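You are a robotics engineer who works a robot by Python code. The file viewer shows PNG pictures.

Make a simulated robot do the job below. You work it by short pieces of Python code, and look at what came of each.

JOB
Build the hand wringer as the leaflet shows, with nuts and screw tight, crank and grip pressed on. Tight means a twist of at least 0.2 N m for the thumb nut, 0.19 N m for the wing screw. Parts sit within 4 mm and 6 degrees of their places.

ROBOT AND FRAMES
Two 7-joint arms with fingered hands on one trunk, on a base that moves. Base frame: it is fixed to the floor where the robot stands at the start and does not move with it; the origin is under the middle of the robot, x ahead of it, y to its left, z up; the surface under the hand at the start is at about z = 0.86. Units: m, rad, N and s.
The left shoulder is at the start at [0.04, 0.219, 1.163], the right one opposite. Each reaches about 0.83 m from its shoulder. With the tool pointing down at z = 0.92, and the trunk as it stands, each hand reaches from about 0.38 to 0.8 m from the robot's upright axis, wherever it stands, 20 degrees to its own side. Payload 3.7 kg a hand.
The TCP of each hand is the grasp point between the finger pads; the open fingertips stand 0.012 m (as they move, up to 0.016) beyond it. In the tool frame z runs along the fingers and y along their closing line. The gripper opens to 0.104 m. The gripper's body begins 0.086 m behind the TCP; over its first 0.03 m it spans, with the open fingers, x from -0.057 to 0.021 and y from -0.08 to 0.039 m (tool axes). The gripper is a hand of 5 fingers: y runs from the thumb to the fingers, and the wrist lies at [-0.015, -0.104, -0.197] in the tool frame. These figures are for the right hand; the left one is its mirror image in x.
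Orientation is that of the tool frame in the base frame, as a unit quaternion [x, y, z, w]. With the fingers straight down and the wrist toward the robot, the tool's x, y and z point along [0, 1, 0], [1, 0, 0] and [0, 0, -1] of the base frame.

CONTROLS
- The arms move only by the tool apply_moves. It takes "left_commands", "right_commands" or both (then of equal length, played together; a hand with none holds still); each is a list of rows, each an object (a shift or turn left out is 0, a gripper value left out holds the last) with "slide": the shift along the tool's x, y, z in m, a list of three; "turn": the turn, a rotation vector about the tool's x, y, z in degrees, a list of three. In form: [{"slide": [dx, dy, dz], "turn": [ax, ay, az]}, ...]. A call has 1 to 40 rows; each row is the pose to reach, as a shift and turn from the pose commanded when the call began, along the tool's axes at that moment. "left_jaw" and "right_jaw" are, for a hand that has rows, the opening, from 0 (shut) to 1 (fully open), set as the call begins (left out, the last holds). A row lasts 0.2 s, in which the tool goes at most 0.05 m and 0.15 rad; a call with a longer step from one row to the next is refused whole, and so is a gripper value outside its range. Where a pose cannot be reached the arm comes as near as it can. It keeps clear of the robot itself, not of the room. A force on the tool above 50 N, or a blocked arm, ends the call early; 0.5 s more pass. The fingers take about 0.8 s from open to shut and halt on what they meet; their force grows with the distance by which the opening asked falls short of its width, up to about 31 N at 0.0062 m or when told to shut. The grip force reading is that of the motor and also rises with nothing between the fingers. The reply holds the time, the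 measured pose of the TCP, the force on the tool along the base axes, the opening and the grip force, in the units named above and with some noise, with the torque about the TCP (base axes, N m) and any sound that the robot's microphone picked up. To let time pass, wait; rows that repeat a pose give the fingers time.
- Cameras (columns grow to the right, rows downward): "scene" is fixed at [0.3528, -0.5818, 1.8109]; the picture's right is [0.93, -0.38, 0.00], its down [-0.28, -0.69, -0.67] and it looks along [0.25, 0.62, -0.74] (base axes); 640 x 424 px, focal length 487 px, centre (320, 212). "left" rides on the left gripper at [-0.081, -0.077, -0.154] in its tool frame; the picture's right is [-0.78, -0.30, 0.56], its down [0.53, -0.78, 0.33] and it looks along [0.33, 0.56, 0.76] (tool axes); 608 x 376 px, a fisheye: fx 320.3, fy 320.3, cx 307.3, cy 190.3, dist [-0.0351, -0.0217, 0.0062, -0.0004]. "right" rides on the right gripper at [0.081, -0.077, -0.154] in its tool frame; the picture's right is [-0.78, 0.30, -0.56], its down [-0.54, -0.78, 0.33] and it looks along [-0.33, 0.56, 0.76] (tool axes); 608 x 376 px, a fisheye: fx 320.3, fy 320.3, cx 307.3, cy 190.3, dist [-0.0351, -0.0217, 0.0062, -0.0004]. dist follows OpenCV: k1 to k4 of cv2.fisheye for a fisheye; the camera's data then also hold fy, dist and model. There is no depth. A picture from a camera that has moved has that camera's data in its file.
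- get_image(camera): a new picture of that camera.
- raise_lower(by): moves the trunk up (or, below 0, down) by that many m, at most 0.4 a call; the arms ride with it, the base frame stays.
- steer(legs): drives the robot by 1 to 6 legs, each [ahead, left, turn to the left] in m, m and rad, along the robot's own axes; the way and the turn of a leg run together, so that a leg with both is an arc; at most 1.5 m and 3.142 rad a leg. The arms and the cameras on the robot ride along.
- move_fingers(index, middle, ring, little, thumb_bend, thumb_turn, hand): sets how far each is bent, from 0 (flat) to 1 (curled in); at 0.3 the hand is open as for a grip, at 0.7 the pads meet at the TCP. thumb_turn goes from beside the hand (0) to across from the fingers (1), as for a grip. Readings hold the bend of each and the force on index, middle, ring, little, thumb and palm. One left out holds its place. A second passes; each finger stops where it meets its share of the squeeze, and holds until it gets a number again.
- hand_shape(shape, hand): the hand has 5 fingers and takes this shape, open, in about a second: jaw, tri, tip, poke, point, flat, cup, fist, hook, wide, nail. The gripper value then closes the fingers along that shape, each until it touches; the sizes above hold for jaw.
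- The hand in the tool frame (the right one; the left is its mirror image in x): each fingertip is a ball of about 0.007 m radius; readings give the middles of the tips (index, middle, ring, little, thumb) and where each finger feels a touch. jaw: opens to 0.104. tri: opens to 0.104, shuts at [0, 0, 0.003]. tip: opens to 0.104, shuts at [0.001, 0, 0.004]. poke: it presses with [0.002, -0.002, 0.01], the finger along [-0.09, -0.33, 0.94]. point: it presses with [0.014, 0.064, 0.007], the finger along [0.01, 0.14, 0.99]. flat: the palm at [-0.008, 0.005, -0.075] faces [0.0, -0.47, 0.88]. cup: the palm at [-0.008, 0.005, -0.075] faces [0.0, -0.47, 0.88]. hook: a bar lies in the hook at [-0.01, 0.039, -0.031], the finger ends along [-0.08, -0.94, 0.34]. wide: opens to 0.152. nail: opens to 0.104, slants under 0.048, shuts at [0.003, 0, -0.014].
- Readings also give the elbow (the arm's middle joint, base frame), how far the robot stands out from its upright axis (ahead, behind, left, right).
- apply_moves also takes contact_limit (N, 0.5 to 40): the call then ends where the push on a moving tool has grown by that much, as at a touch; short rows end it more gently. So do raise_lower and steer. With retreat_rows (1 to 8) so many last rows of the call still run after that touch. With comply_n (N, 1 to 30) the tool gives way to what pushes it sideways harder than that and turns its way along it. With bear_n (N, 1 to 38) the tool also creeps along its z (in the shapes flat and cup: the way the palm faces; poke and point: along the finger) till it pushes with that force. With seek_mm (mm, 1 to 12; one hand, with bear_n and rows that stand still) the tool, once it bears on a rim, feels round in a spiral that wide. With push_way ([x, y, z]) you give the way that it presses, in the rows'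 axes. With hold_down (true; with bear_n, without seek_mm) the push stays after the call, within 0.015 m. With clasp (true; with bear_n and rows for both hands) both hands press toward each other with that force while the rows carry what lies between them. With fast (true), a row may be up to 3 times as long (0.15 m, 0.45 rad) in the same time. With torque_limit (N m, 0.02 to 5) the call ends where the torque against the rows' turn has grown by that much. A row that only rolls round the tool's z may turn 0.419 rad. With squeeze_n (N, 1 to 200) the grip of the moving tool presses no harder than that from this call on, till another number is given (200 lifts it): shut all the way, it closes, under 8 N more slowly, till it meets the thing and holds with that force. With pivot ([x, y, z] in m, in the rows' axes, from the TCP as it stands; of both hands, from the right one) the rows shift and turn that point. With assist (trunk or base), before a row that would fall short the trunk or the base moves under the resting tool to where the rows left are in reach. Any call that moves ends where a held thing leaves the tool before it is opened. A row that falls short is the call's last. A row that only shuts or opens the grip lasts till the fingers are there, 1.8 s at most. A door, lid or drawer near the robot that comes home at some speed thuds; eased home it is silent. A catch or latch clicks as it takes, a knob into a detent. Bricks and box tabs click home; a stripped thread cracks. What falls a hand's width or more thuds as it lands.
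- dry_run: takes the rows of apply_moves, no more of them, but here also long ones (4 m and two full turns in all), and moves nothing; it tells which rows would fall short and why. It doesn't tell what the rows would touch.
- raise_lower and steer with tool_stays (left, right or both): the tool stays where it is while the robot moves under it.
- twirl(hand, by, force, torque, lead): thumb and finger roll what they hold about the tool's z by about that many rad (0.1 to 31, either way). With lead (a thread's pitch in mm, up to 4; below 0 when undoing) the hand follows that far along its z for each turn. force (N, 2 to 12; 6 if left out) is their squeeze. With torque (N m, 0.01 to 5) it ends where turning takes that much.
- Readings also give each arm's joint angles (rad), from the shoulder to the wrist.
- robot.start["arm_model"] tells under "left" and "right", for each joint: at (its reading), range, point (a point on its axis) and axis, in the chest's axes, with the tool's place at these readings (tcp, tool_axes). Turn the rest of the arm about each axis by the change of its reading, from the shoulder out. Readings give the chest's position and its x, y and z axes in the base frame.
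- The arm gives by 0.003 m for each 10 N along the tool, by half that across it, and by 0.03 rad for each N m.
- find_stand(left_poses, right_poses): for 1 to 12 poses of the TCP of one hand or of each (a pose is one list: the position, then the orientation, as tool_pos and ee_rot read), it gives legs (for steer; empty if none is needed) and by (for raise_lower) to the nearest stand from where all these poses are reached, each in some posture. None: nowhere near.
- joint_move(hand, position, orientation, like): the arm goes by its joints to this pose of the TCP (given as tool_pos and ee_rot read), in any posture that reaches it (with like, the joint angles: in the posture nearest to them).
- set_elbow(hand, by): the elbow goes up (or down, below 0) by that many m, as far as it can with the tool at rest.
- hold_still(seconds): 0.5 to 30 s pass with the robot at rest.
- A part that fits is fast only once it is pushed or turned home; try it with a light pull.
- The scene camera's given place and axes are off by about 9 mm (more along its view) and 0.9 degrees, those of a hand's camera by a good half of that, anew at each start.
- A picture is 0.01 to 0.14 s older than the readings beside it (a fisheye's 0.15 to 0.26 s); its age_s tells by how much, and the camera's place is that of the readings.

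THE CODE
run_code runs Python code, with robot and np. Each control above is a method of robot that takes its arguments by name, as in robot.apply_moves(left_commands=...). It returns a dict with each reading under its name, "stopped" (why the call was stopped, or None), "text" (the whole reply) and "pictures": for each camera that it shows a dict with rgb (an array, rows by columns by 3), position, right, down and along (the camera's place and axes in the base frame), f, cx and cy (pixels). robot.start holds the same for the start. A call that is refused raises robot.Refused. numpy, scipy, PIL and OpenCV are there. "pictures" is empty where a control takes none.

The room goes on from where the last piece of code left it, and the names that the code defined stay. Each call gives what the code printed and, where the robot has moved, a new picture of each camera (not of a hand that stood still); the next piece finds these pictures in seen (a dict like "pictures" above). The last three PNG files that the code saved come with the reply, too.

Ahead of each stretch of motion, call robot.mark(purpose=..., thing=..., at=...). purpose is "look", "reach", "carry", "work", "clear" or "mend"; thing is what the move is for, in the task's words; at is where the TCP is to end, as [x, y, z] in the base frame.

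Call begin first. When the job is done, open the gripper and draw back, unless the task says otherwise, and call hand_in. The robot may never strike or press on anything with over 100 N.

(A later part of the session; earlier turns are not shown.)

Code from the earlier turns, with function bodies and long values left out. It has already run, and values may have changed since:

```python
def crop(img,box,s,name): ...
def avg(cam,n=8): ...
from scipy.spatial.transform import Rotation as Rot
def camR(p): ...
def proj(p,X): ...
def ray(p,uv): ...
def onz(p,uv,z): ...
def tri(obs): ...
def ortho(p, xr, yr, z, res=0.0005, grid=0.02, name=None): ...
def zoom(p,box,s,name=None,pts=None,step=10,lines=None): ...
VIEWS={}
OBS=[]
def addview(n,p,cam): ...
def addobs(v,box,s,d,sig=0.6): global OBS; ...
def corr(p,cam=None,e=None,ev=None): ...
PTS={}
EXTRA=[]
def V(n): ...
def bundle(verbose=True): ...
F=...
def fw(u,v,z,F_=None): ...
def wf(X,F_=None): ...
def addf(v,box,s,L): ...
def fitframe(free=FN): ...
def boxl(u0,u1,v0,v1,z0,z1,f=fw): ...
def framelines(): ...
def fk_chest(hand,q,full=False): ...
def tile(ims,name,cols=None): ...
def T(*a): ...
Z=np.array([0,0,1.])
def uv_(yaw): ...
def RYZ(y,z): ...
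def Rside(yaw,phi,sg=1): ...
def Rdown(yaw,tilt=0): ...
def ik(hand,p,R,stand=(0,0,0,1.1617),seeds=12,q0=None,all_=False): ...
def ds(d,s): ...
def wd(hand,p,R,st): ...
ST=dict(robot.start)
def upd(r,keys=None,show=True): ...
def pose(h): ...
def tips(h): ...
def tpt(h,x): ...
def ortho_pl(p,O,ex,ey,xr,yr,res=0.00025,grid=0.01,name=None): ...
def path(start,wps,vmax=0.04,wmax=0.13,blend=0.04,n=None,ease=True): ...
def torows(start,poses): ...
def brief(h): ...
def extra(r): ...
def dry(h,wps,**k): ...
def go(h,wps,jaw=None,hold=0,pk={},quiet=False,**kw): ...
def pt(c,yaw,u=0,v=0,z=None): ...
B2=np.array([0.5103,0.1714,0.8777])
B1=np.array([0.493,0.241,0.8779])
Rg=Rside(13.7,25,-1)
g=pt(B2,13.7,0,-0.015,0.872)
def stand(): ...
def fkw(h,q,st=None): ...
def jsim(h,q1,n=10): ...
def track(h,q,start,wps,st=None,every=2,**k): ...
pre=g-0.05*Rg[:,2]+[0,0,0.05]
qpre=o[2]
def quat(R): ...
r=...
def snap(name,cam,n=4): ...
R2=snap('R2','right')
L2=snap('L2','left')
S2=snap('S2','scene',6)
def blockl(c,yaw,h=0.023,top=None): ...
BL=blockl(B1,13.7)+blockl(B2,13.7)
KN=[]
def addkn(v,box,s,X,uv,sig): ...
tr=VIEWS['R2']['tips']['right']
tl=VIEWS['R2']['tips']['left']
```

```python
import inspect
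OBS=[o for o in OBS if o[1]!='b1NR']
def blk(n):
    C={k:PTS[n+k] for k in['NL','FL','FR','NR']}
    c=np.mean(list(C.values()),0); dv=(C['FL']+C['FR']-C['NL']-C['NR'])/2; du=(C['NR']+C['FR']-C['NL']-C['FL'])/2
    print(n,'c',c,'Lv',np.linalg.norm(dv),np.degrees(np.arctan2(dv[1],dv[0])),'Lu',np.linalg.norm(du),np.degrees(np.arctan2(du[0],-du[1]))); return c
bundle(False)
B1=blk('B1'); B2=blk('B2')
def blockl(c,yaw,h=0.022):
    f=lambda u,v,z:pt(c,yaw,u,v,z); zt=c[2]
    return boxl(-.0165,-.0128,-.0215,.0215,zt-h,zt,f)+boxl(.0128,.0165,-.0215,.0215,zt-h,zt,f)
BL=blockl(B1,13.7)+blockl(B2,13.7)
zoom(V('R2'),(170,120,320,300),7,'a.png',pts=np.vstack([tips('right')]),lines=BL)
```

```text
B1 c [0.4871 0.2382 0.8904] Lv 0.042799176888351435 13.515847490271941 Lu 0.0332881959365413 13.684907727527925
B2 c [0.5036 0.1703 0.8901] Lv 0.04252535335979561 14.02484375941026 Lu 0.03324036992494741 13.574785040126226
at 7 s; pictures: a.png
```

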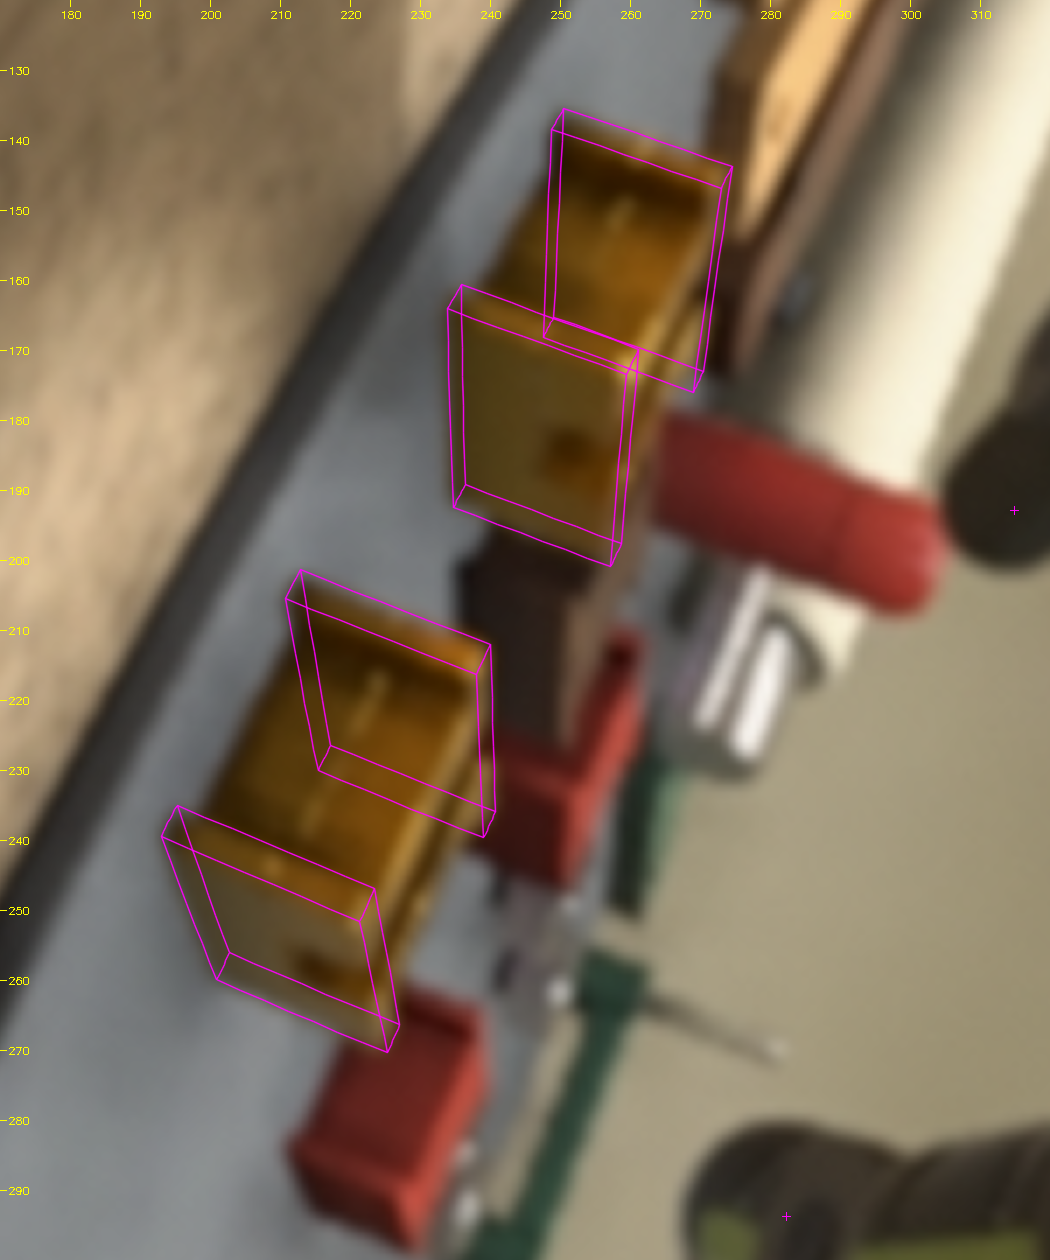

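```python
CO=np.array([0.0046,0,0.004])
g=pt(B2,13.7,0,-0.0135,B2[2]-0.008)-Rg@CO
print(g)
robot.mark(purpose='reach',thing='brass bearing',at=[float(x) for x in g])
go('right',[(pt(g,13.7,0,-0.02,g[2]+0.02),Rg),(g,Rg)],pk=dict(vmax=0.018))
R3=snap('R3','right'); L3=snap('L3','left',2)
zoom(R3,(220,150,400,340),6,'a.png',pts=np.vstack([tips('right')]),lines=BL)
zoom(L3,(430,80,580,230),6,'b.png',pts=tips('right'),lines=BL)
```

```text
[0.4889 0.1667 0.888 ]
  >> right joints allow a turn about the tool's z of: [1.047, -1.222]
right t 8.6 p [0.4891, 0.1672, 0.8875] F [0.6, 0.0, -0.3] M [0.01, 0.04, 0.0] w 0.0553 ff [0.0, 0.1, 0.0, 0.1, 0.1, 0.1] q [1.1, 0.22, -1.639, 1.728, -0.03, -0.642, -0.045]
  err mm [ 0.2  0.5 -0.5] deg [ 0.2  -0.05  0.31]
at 9 s; pictures: scene, right, a.png, b.png
```

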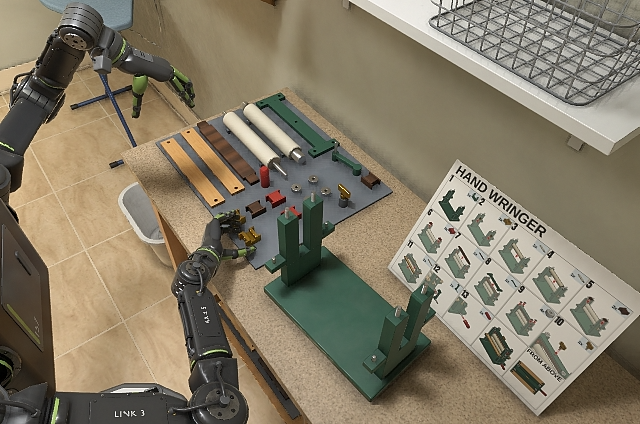

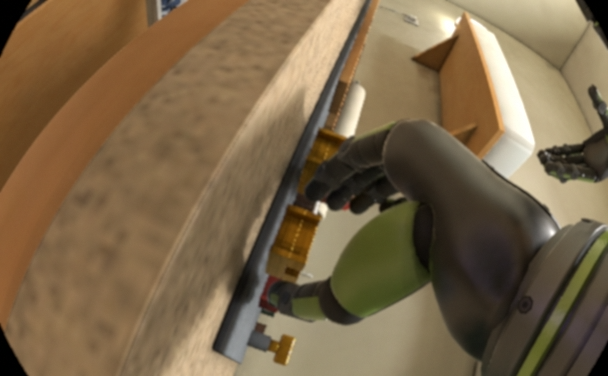

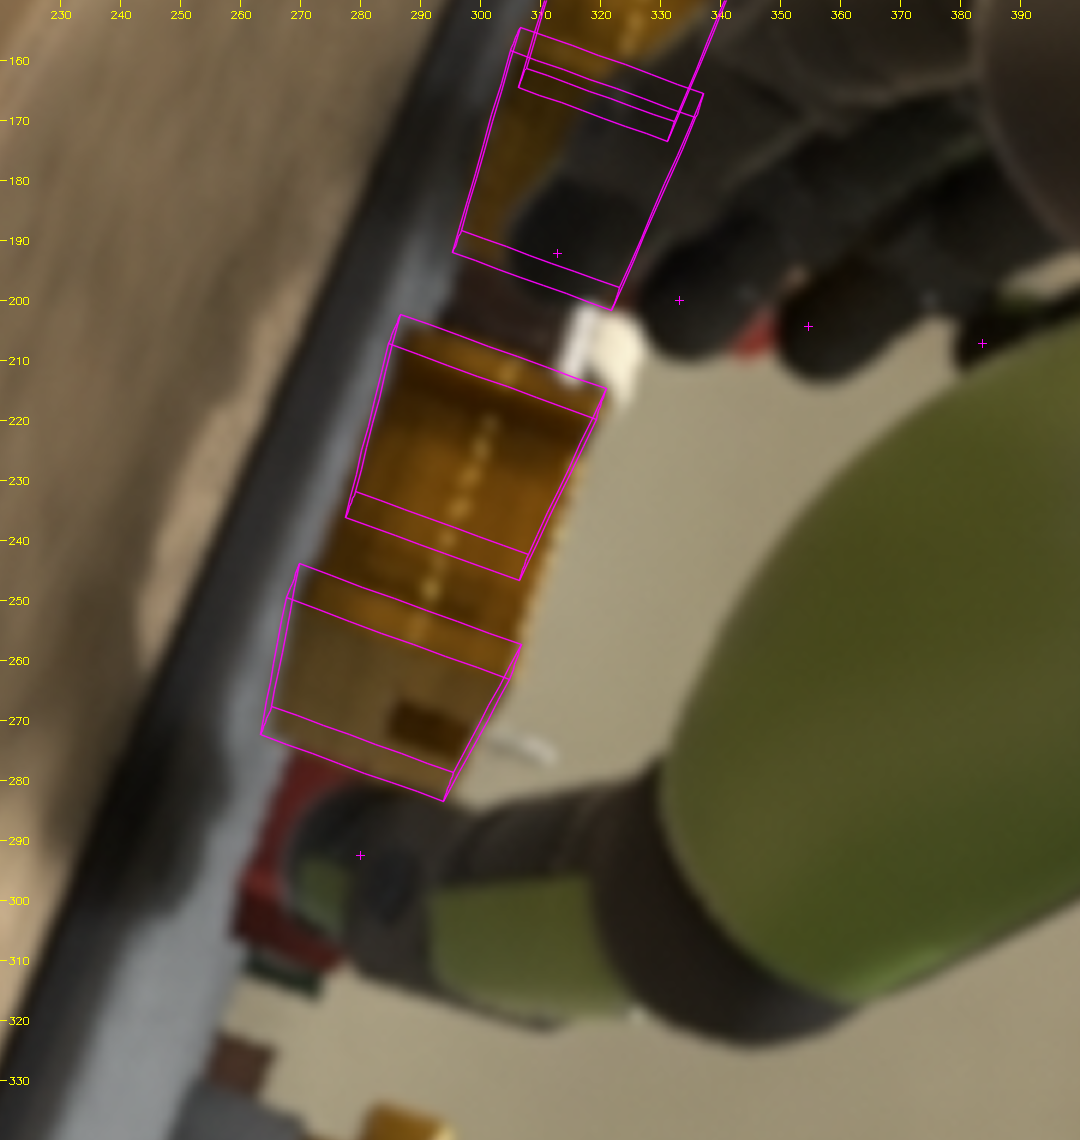

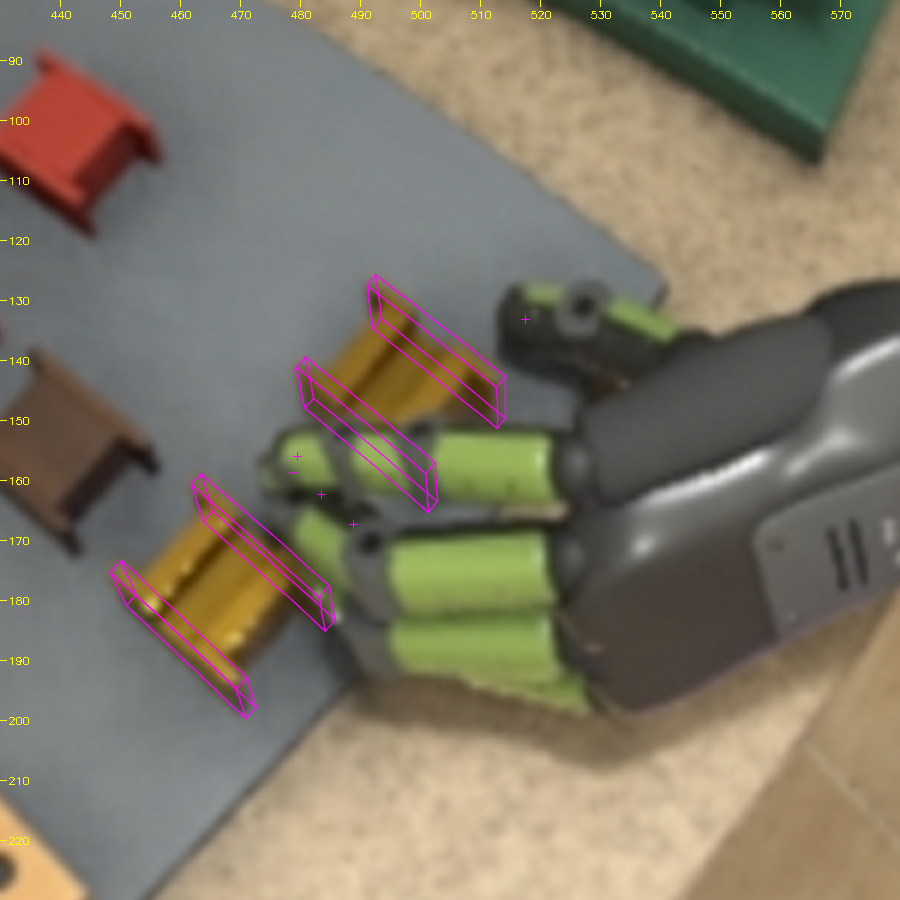

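```python
addobs('R3',(220,150),6,dict(B2NL=(607,387),B2NRb=(290,597),B2NR=(507,680),B2FR=(447,803)),sig=0.8)
r=upd(robot.move_fingers(hand='right',index=0.7,thumb_bend=0.7)); extra(r); brief('right')
print(ST['right_fingertips'],ST['right_bend'],ST['right_width'],ST['right_gripper_force'])
R4=snap('R4','right')
zoom(R4,(220,150,400,340),6,'a.png',pts=np.vstack([tips('right')]),lines=BL)
```

```text
>> left_mean force: [-0.1, 0.01, 0.1] | right_mean force: [-0.05, -0.37, 1.25] | right_touch: [[0.0075, 0.0319, 0.0029], -, -, -, [-0.0015, -0.0006, 0.0041]]
right t 9.9 p [0.4872, 0.1673, 0.8881] F [0.0, 0.2, 2.5] M [0.07, 0.03, -0.01] w 0.0284 ff [8.5, 0.0, 0.0, 0.1, 7.6, 0.0] q [1.1, 0.22, -1.637, 1.728, -0.03, -0.641, -0.044]
[[0.0089, 0.0356, 0.0073], [-0.0109, 0.039, 0.0039], [-0.0263, 0.0437, 0.0], [-0.0417, 0.046, -0.0135], [-0.0012, -0.0059, 0.0028]] [0.45, 0.46, 0.42, 0.42, 0.75, 1.0] 0.0284 8.1
at 10 s; pictures: scene, right, a.png
```

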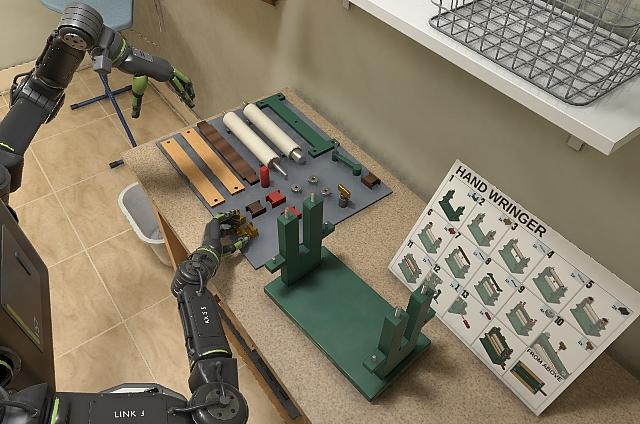

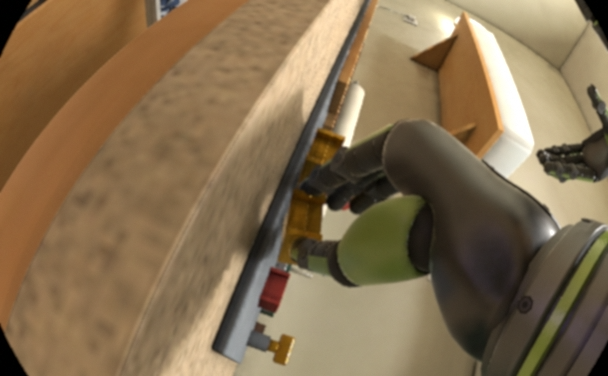

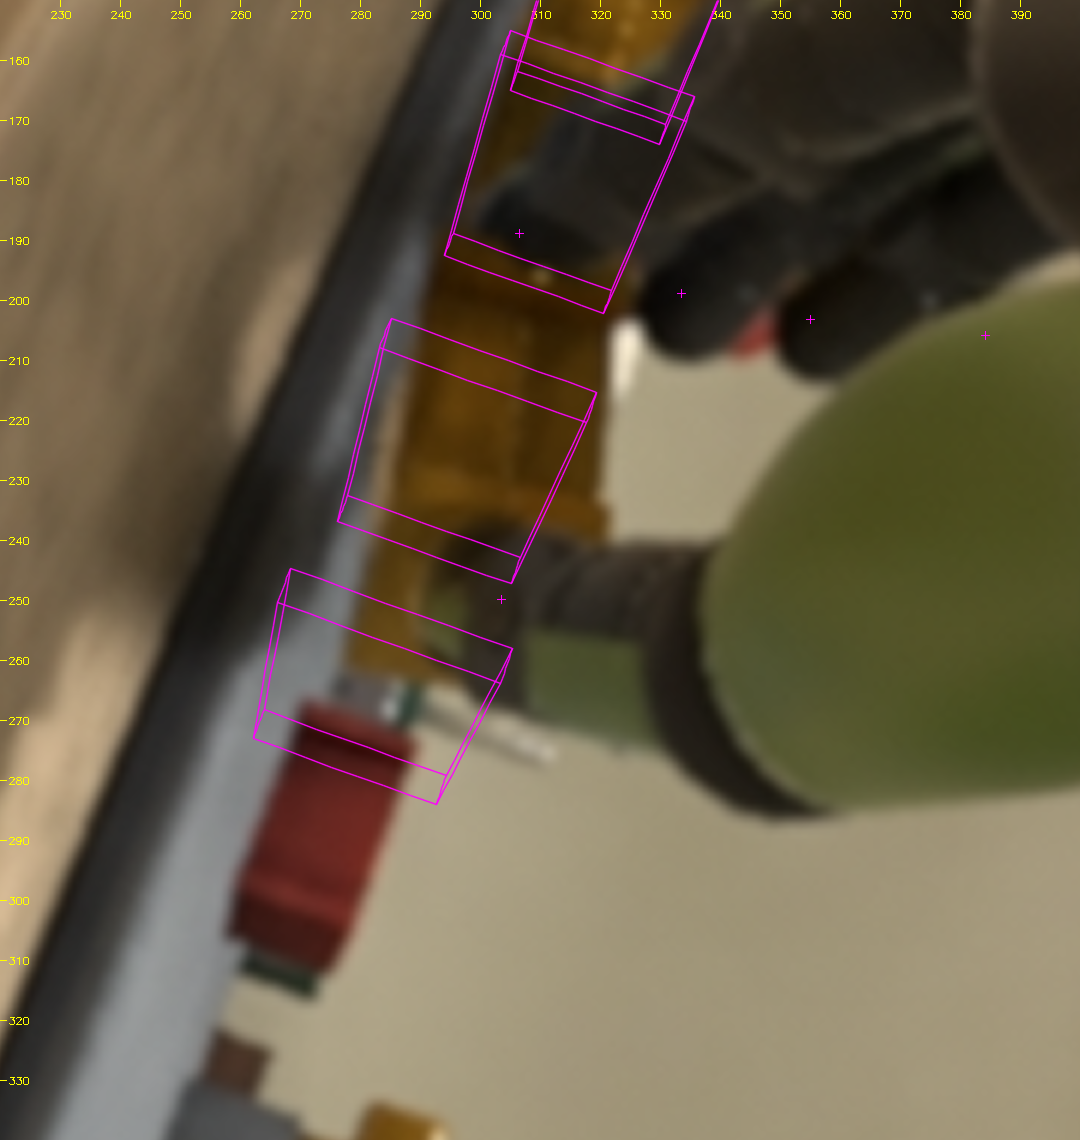

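```python
robot.mark(purpose='mend',thing='brass bearing',at=[float(x) for x in g])
r=upd(robot.move_fingers(hand='right',index=0.45,thumb_bend=0.52,middle=0.46)); extra(r); brief('right')
print(ST['right_fingertips'],ST['right_bend'],ST['right_width'],ST['right_gripper_force'])
R4=snap('R4','right'); L3=snap('L3','left',2); S3=snap('S3','scene',4)
B2n=pt(B2,13.7,-0.014,0)
BL=blockl(B1,13.7)+blockl(B2n,13.7)
zoom(R4,(220,150,400,340),6,'a.png',pts=np.vstack([tips('right')]),lines=BL)
tile([zoom(L3,(440,110,540,210),7,pts=tips('right'),lines=BL),zoom(S3,(215,200,275,260),12,pts=tips('right'),lines=BL)],'b.png')
```

```text
>> left_mean force: [0.0, 0.17, 0.24] | right_mean force: [-0.18, 0.29, 0.29]
right t 11.1 p [0.4874, 0.1663, 0.8872] F [-0.3, -0.6, 0.2] M [-0.01, 0.06, -0.03] w 0.0572 ff [0.1, 0.0, 0.0, 0.0, 0.0, 0.0] q [1.1, 0.22, -1.639, 1.728, -0.028, -0.642, -0.045]
[[0.0068, 0.0402, 0.0037], [-0.0109, 0.039, 0.0039], [-0.0263, 0.0437, 0.0], [-0.0417, 0.046, -0.0135], [-0.0038, -0.032, 0.0031]] [0.45, 0.46, 0.42, 0.42, 0.5, 1.0] 0.0572 0.0
at 11 s; pictures: scene, right, a.png, b.png
```

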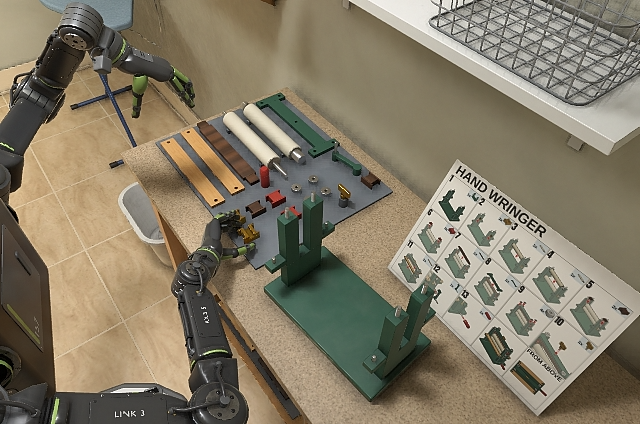

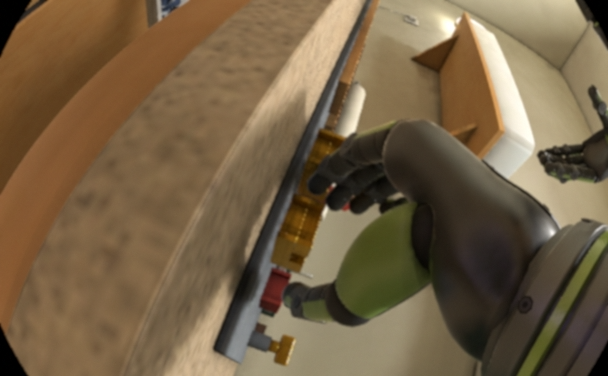

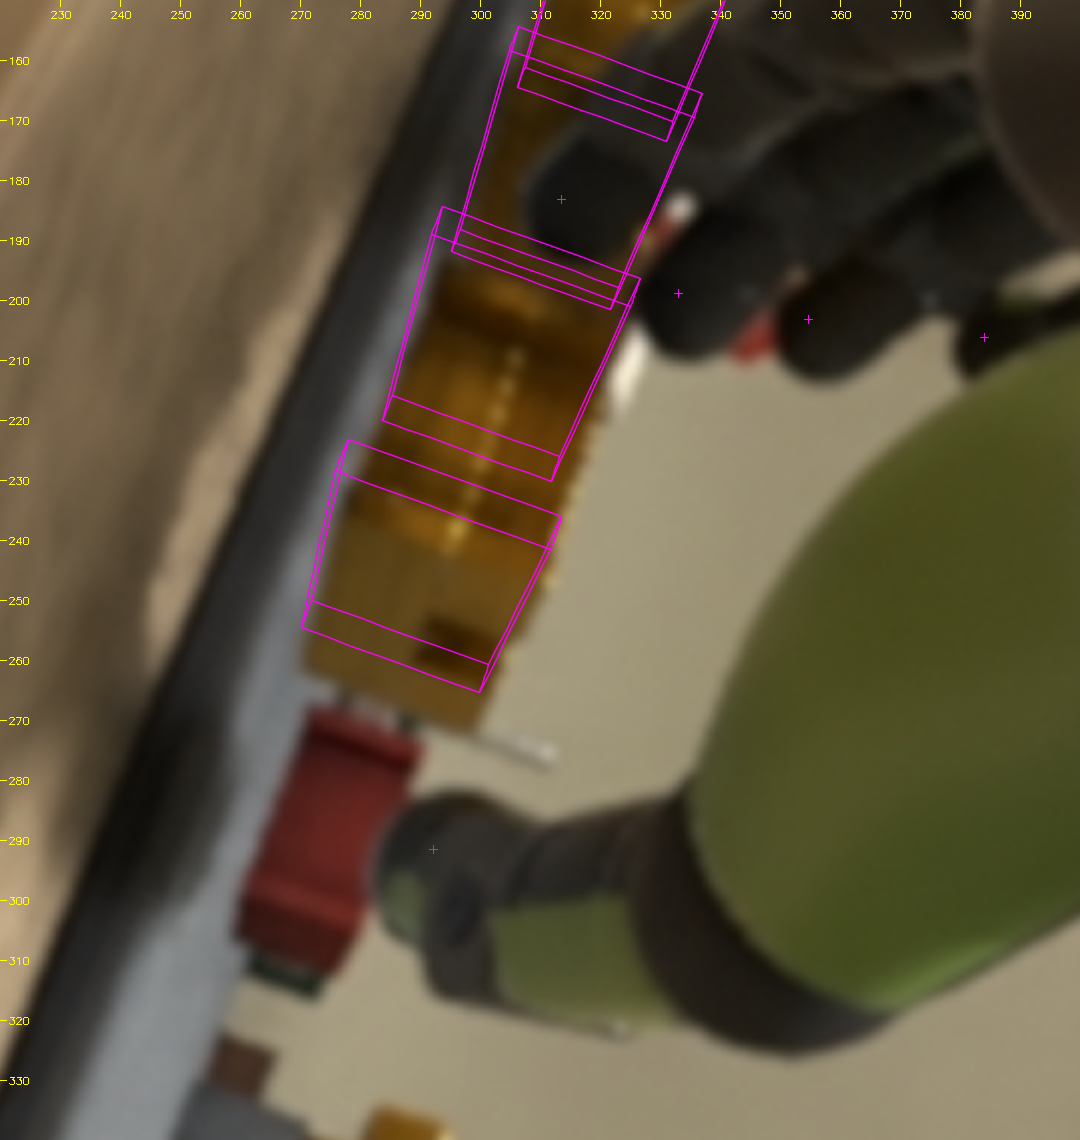

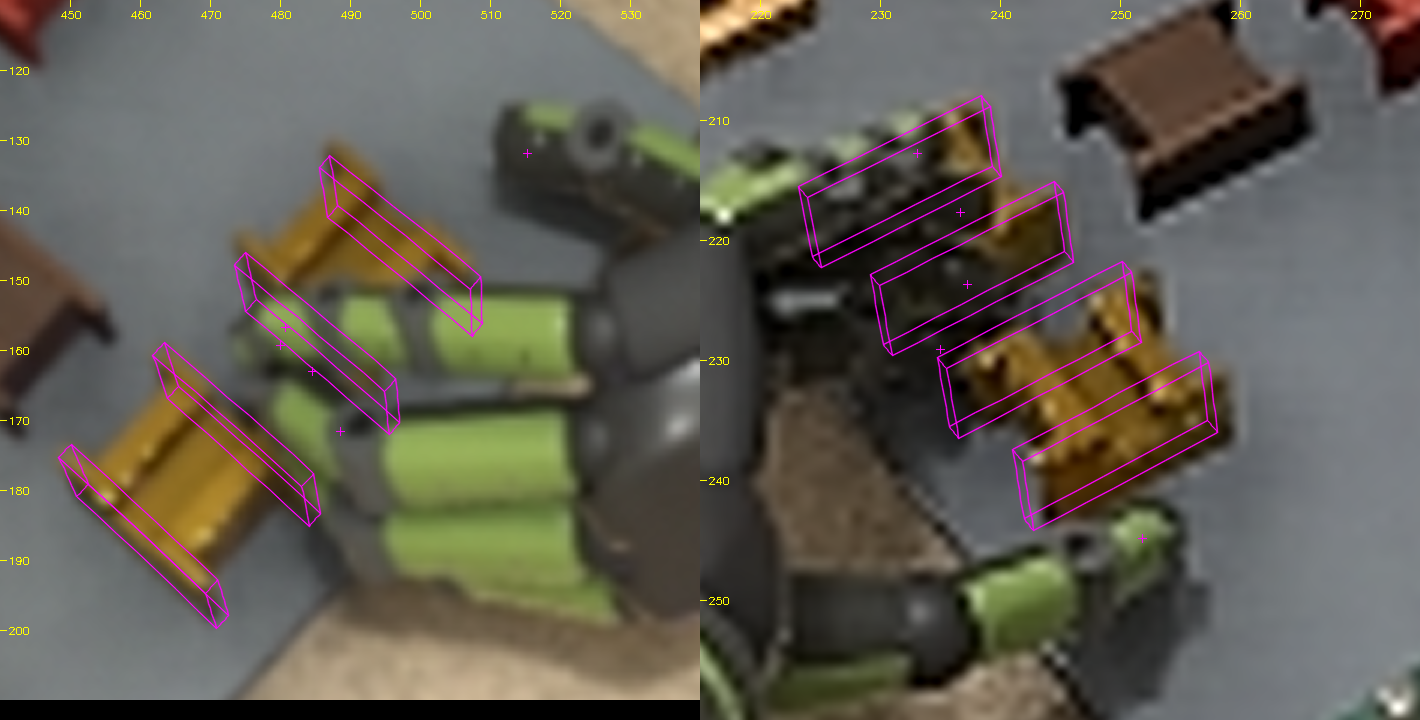

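```python
def fingers(h,**k):
    r=upd(robot.move_fingers(hand=h,**k)); extra(r)
    print('tips',ST[h+'_fingertips'],'bend',ST[h+'_bend'],'w',ST[h+'_width'],'ff',ST[h+'_finger forces'],'F',ST[h+'_contact_force']); return r
B2n=pt(B2,13.7,-0.009,0.0015)
g=pt(B2n,13.7,0,-0.0135,B2[2]-0.009)-Rg@CO
robot.mark(purpose='mend',thing='brass bearing',at=[float(x) for x in g])
fingers('right',index=0.485,middle=0.49,thumb_bend=0.52,thumb_turn=0.97)
go('right',[(g,Rg)],pk=dict(vmax=0.005))
fingers('right',index=0.56,thumb_bend=0.565,thumb_turn=0.97)
R4=snap('R4','right')
BL=blockl(B1,13.7)+blockl(B2n,13.7)
zoom(R4,(220,150,400,340),5,'a.png',pts=np.vstack([tips('right')]),lines=BL)
```

```text
>> left_mean force: [-0.09, 0.27, -0.14] | right_mean force: [-0.37, 0.04, -0.39]
tips [[0.0065, 0.0364, 0.0044], [-0.0113, 0.0348, 0.0046], [-0.0263, 0.0437, 0.0], [-0.0417, 0.046, -0.0135], [0.0041, -0.0315, 0.0021]] bend [0.48, 0.49, 0.42, 0.42, 0.48, 0.98] w 0.0523 ff [0.0, 0.0, 0.0, 0.0, 0.0, 0.0] F [1.0, -0.1, -0.6]
  >> right_touch: [[0.0047, 0.0477, -0.0066], -, -, -, -] | right joints allow a turn about the tool's z of: [1.047, -1.222]
right t 13.1 p [0.4884, 0.1774, 0.8873] F [-0.4, -0.1, 0.1] M [0.04, 0.02, 0.01] w 0.0523 ff [0.7, 0.0, 0.1, 0.0, 0.0, 0.0] q [1.098, 0.185, -1.635, 1.7, -0.024, -0.658, -0.047]
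  err mm [0.2 1.6 0.3] deg [ 0.1  -0.06 -0.16]
  >> left_mean force: [0.36, -0.07, 0.09] | right_mean force: [0.07, -0.16, -0.14]
tips [[0.0065, 0.0246, 0.0034], [-0.0113, 0.0348, 0.0046], [-0.0263, 0.0437, 0.0], [-0.0417, 0.046, -0.0135], [0.0038, -0.0266, 0.0038]] bend [0.56, 0.49, 0.42, 0.42, 0.51, 0.98] w 0.0367 ff [0.1, 0.0, 0.0, 0.0, 0.0, 0.1] F [-0.3, 0.5, -0.4]
at 14 s; pictures: scene, right, a.png
```

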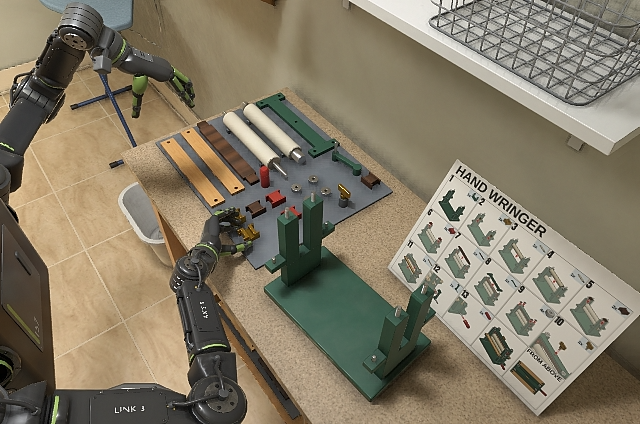

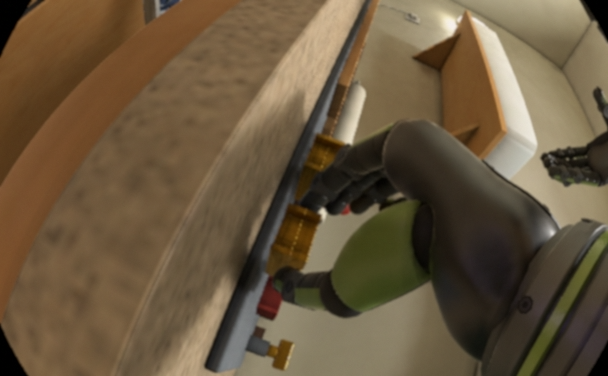

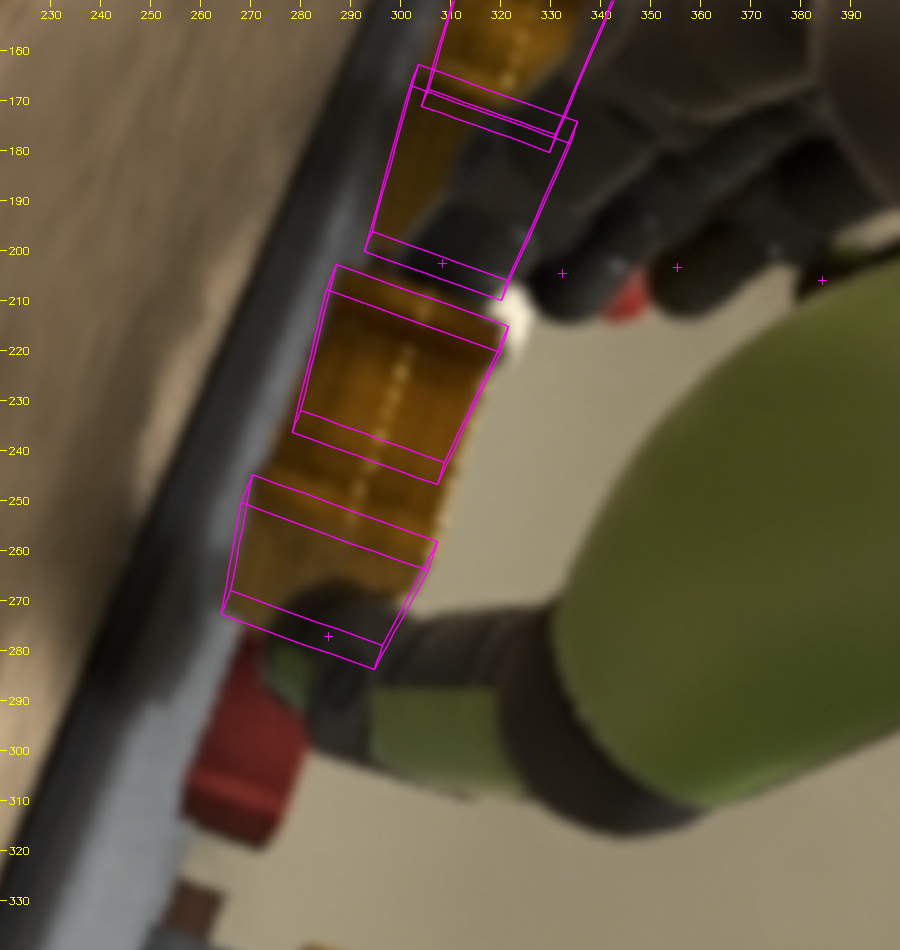

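```python
fingers('right',index=0.62,thumb_bend=0.64,thumb_turn=0.96)
R4=snap('R4','right')
zoom(R4,(220,150,400,340),5,'a.png',pts=np.vstack([tips('right')]),lines=BL)
```

```text
>> left_mean force: [-0.11, -0.18, 0.02] | right_mean force: [-0.42, -0.11, 0.61] | right_touch: [[0.0065, 0.0188, 0.0047], -, -, -, [0.0055, -0.015, 0.0037]]
tips [[0.0052, 0.0227, 0.0058], [-0.0113, 0.0348, 0.0046], [-0.0263, 0.0437, 0.0], [-0.0417, 0.046, -0.0135], [0.0051, -0.0192, 0.004]] bend [0.56, 0.49, 0.42, 0.42, 0.64, 0.99] w 0.0278 ff [9.7, 0.1, 0.0, 0.1, 10.2, 0.0] F [-0.7, -1.2, 0.8]
at 15 s; pictures: scene, right, a.png
```

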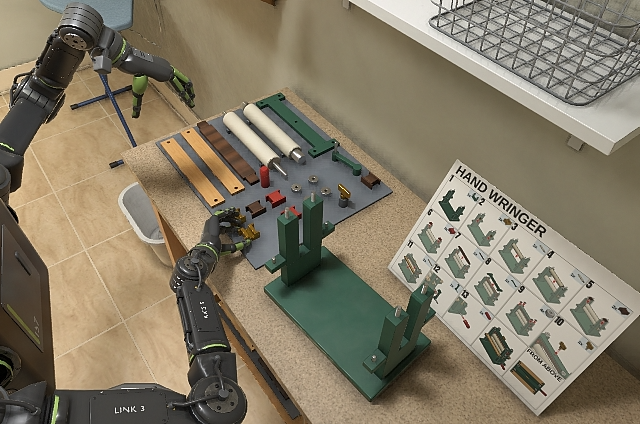

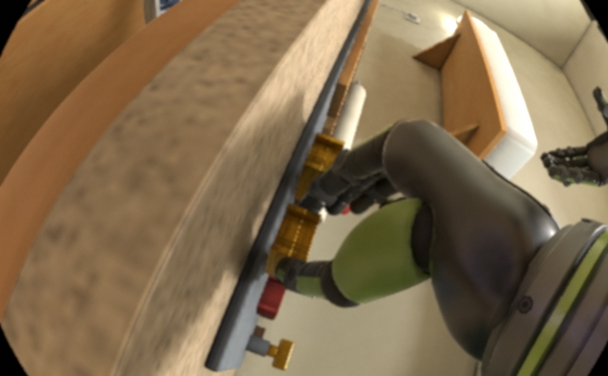

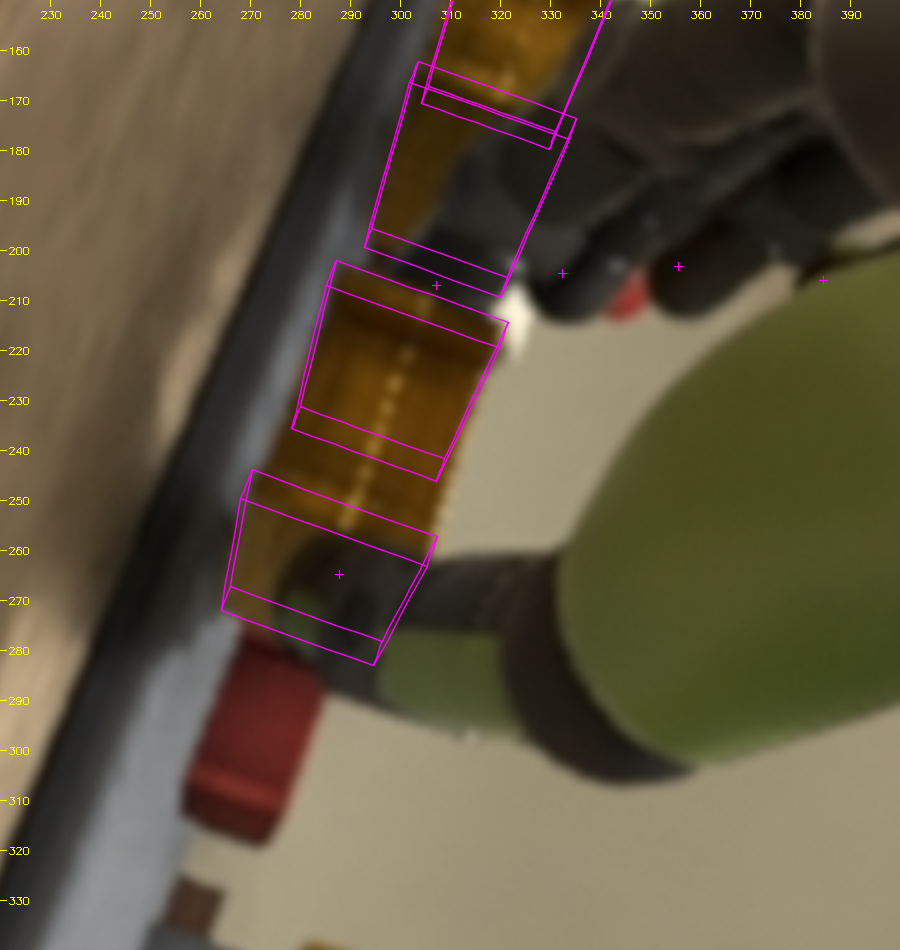

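```python
def frameR(yaw):
    u,v=uv_(yaw); return np.array([u,v,Z]).T
p,R=pose('right')
HELD=dict(p=R.T@(pt(B2n,13.7,-0.0005,0)-p),R=R.T@frameR(13.7))   # block top centre and axes in the tool frame
print(HELD)
def toolfor(pw,Rw,H=None):
    H=H or HELD; R=Rw@H['R'].T; return np.array(pw)-R@H['p'],R
FY=np.degrees(F['yaw'])
pa,Ra=toolfor(fw(F['uc'],0,F['zt']+0.022+0.014),frameR(FY))
wps=[(p+[-0.005,0,0.06],R),(fw(-.19,-.125,1.06),Ra),(fw(.05,-.09,1.16),Ra),(pa+[0,0,0.035],Ra),(pa,Ra)]
dry('right',wps,blend=0.03)
```

```text
{'p': array([-0.0083, -0.0006,  0.0122]), 'R': array([[-0.0024, -0.4213, -0.9069],
       [-1.    ,  0.0027,  0.0014],
       [ 0.0019,  0.9069, -0.4213]])}
18 rows
every row is in reach
right fingertips at the last pose, as now bent (base frame): [[0.652, -0.219, 1.121], [0.654, -0.206, 1.137], [0.654, -0.197, 1.154], [0.647, -0.197, 1.173], [0.665, -0.26, 1.123]]
at 15 s; pictures: scene
```

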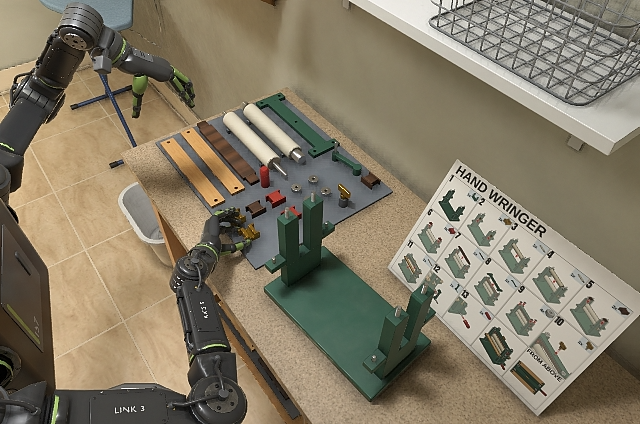

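```python
robot.mark(purpose='carry',thing='brass bearing',at=[float(x) for x in toolfor(fw(F['uc'],0,F['zs']+0.022),frameR(FY))[0]])
go('right',wps[:3]+[(pa+[0,0,0.022],Ra)],pk=dict(blend=0.03))
def heldl(h,H=None,hh=0.022):
    H=H or HELD; p,R=pose(h); f=lambda u,v,z:p+R@(H['p']+H['R']@np.array([u,v,z]))
    return boxl(-.0165,-.0128,-.0215,.0215,-hh,0,f)+boxl(.0128,.0165,-.0215,.0215,-hh,0,f)
R5=snap('R5','right'); S5=snap('S5','scene',6)
zoom(R5,(100,120,400,376),4,'a.png',lines=framelines()+heldl('right'))
zoom(S5,(340,250,460,370),9,'b.png',lines=framelines()+heldl('right'))
```

```text
>> right_touch: [[0.0061, 0.0202, 0.0054], -, -, -, [0.0056, -0.014, 0.0045]] | right joints allow a turn about the tool's z of: [1.047, -3.491]
right t 19.8 p [0.6574, -0.2427, 1.1505] F [0.4, -0.5, -2.1] M [0.0, 0.02, 0.01] w 0.0276 ff [10.2, 0.0, 0.0, 0.1, 10.3, 0.0] q [2.073, 0.862, -2.159, 1.208, -0.058, 0.813, 0.527]
  err mm [ 2.  -0.1  1.5] deg [-0.29  0.03  0.11]
at 20 s; pictures: scene, right, a.png, b.png
```

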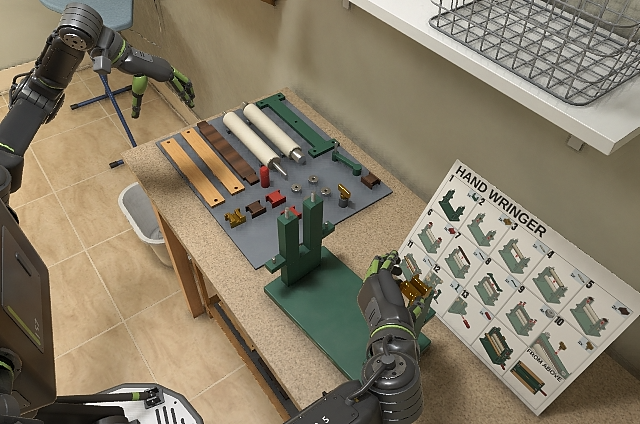

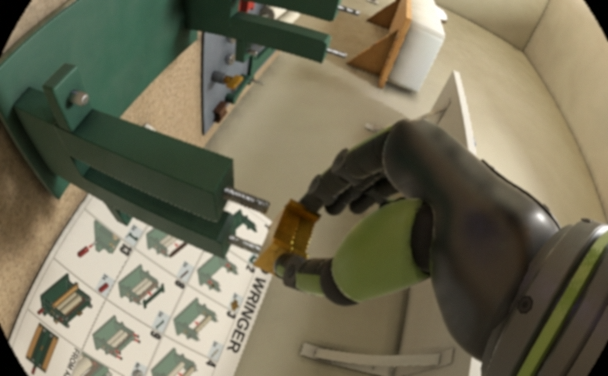

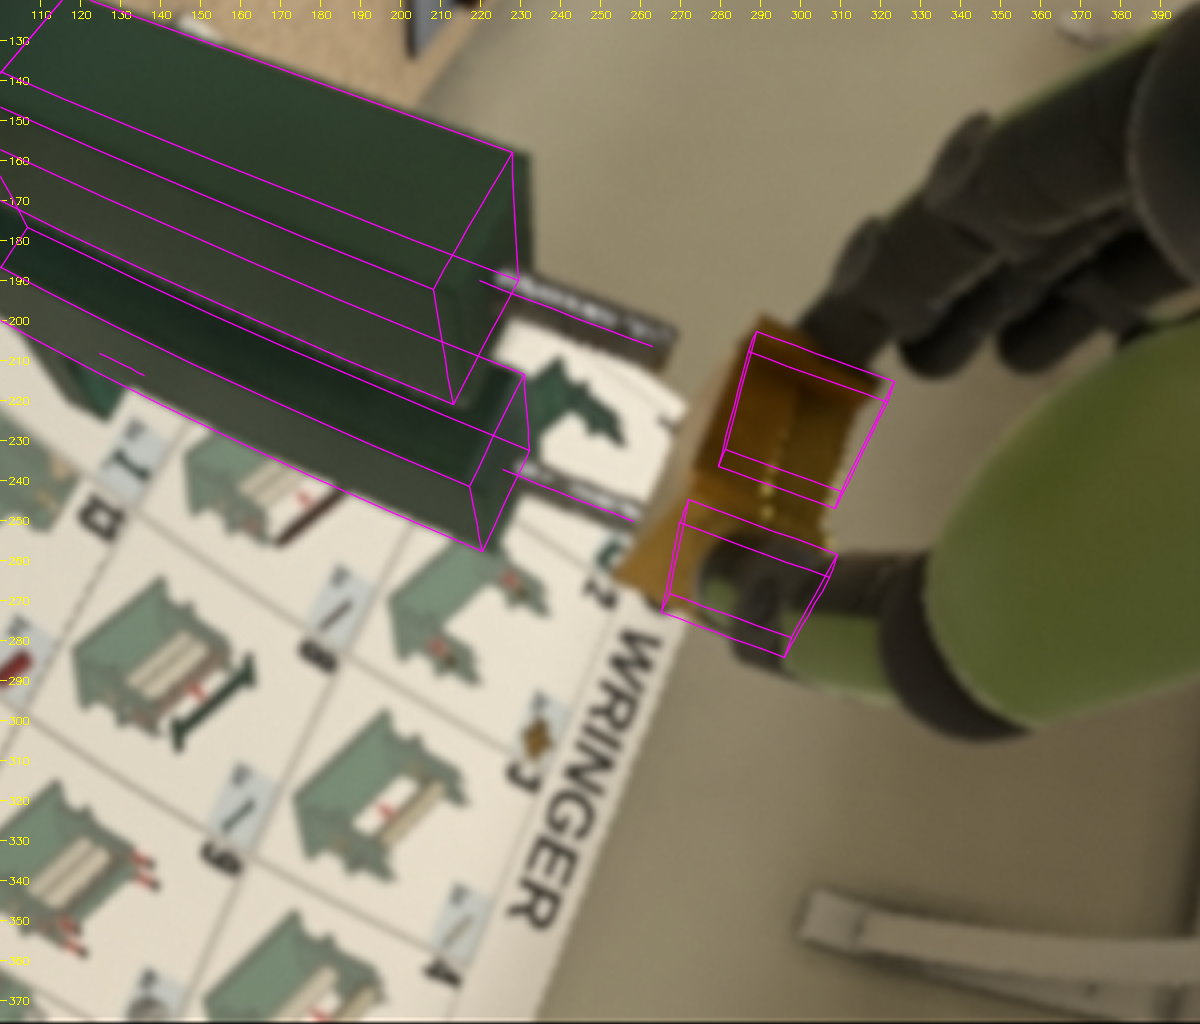

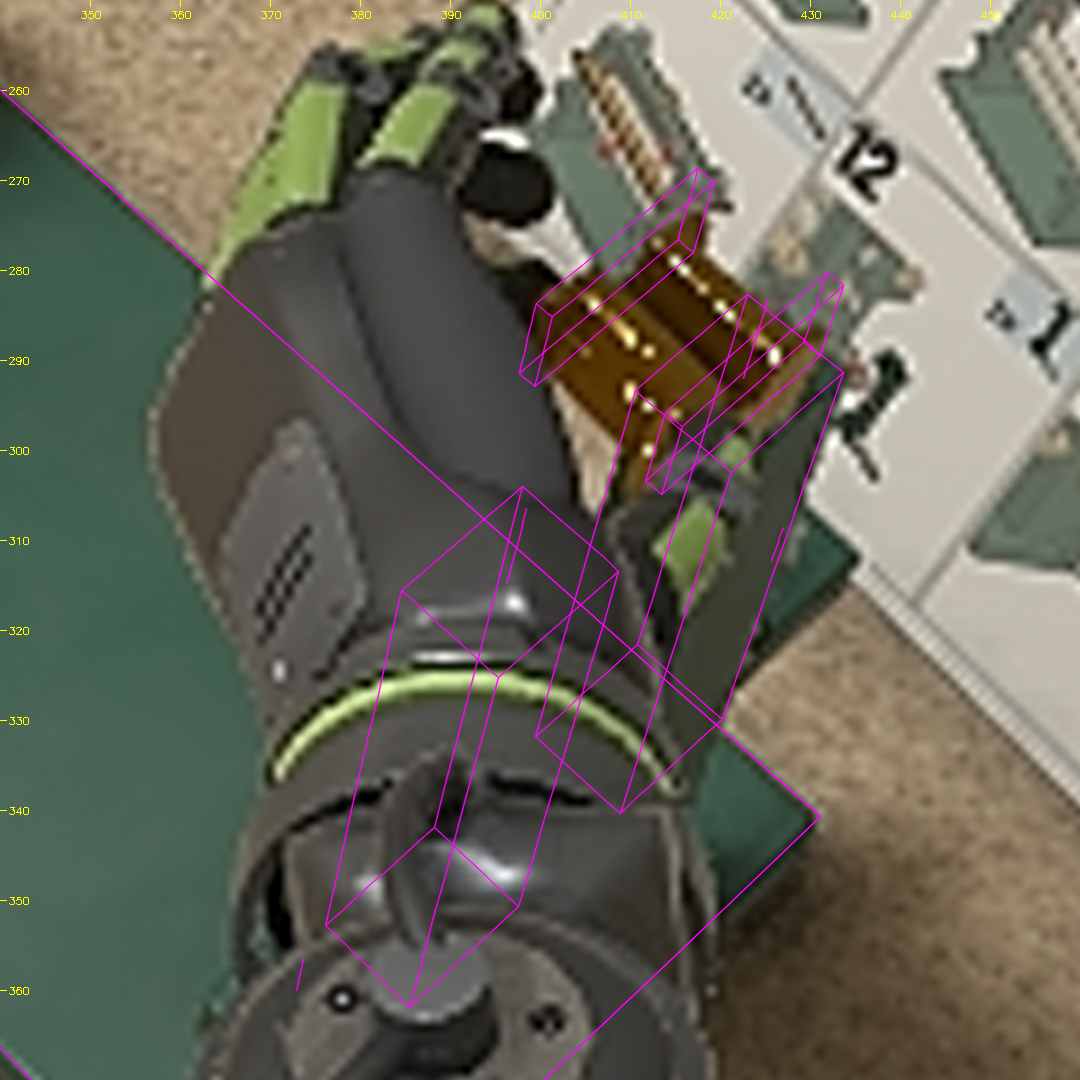

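```python
zoom(R5,(190,145,335,295),8,'a.png')
zoom(R5,(0,0,370,260),4,'b.png',lines=framelines())
zoom(S5,(390,262,445,317),18,'c.png')
```

```text
at 20 s; pictures: a.png, b.png, c.png
```

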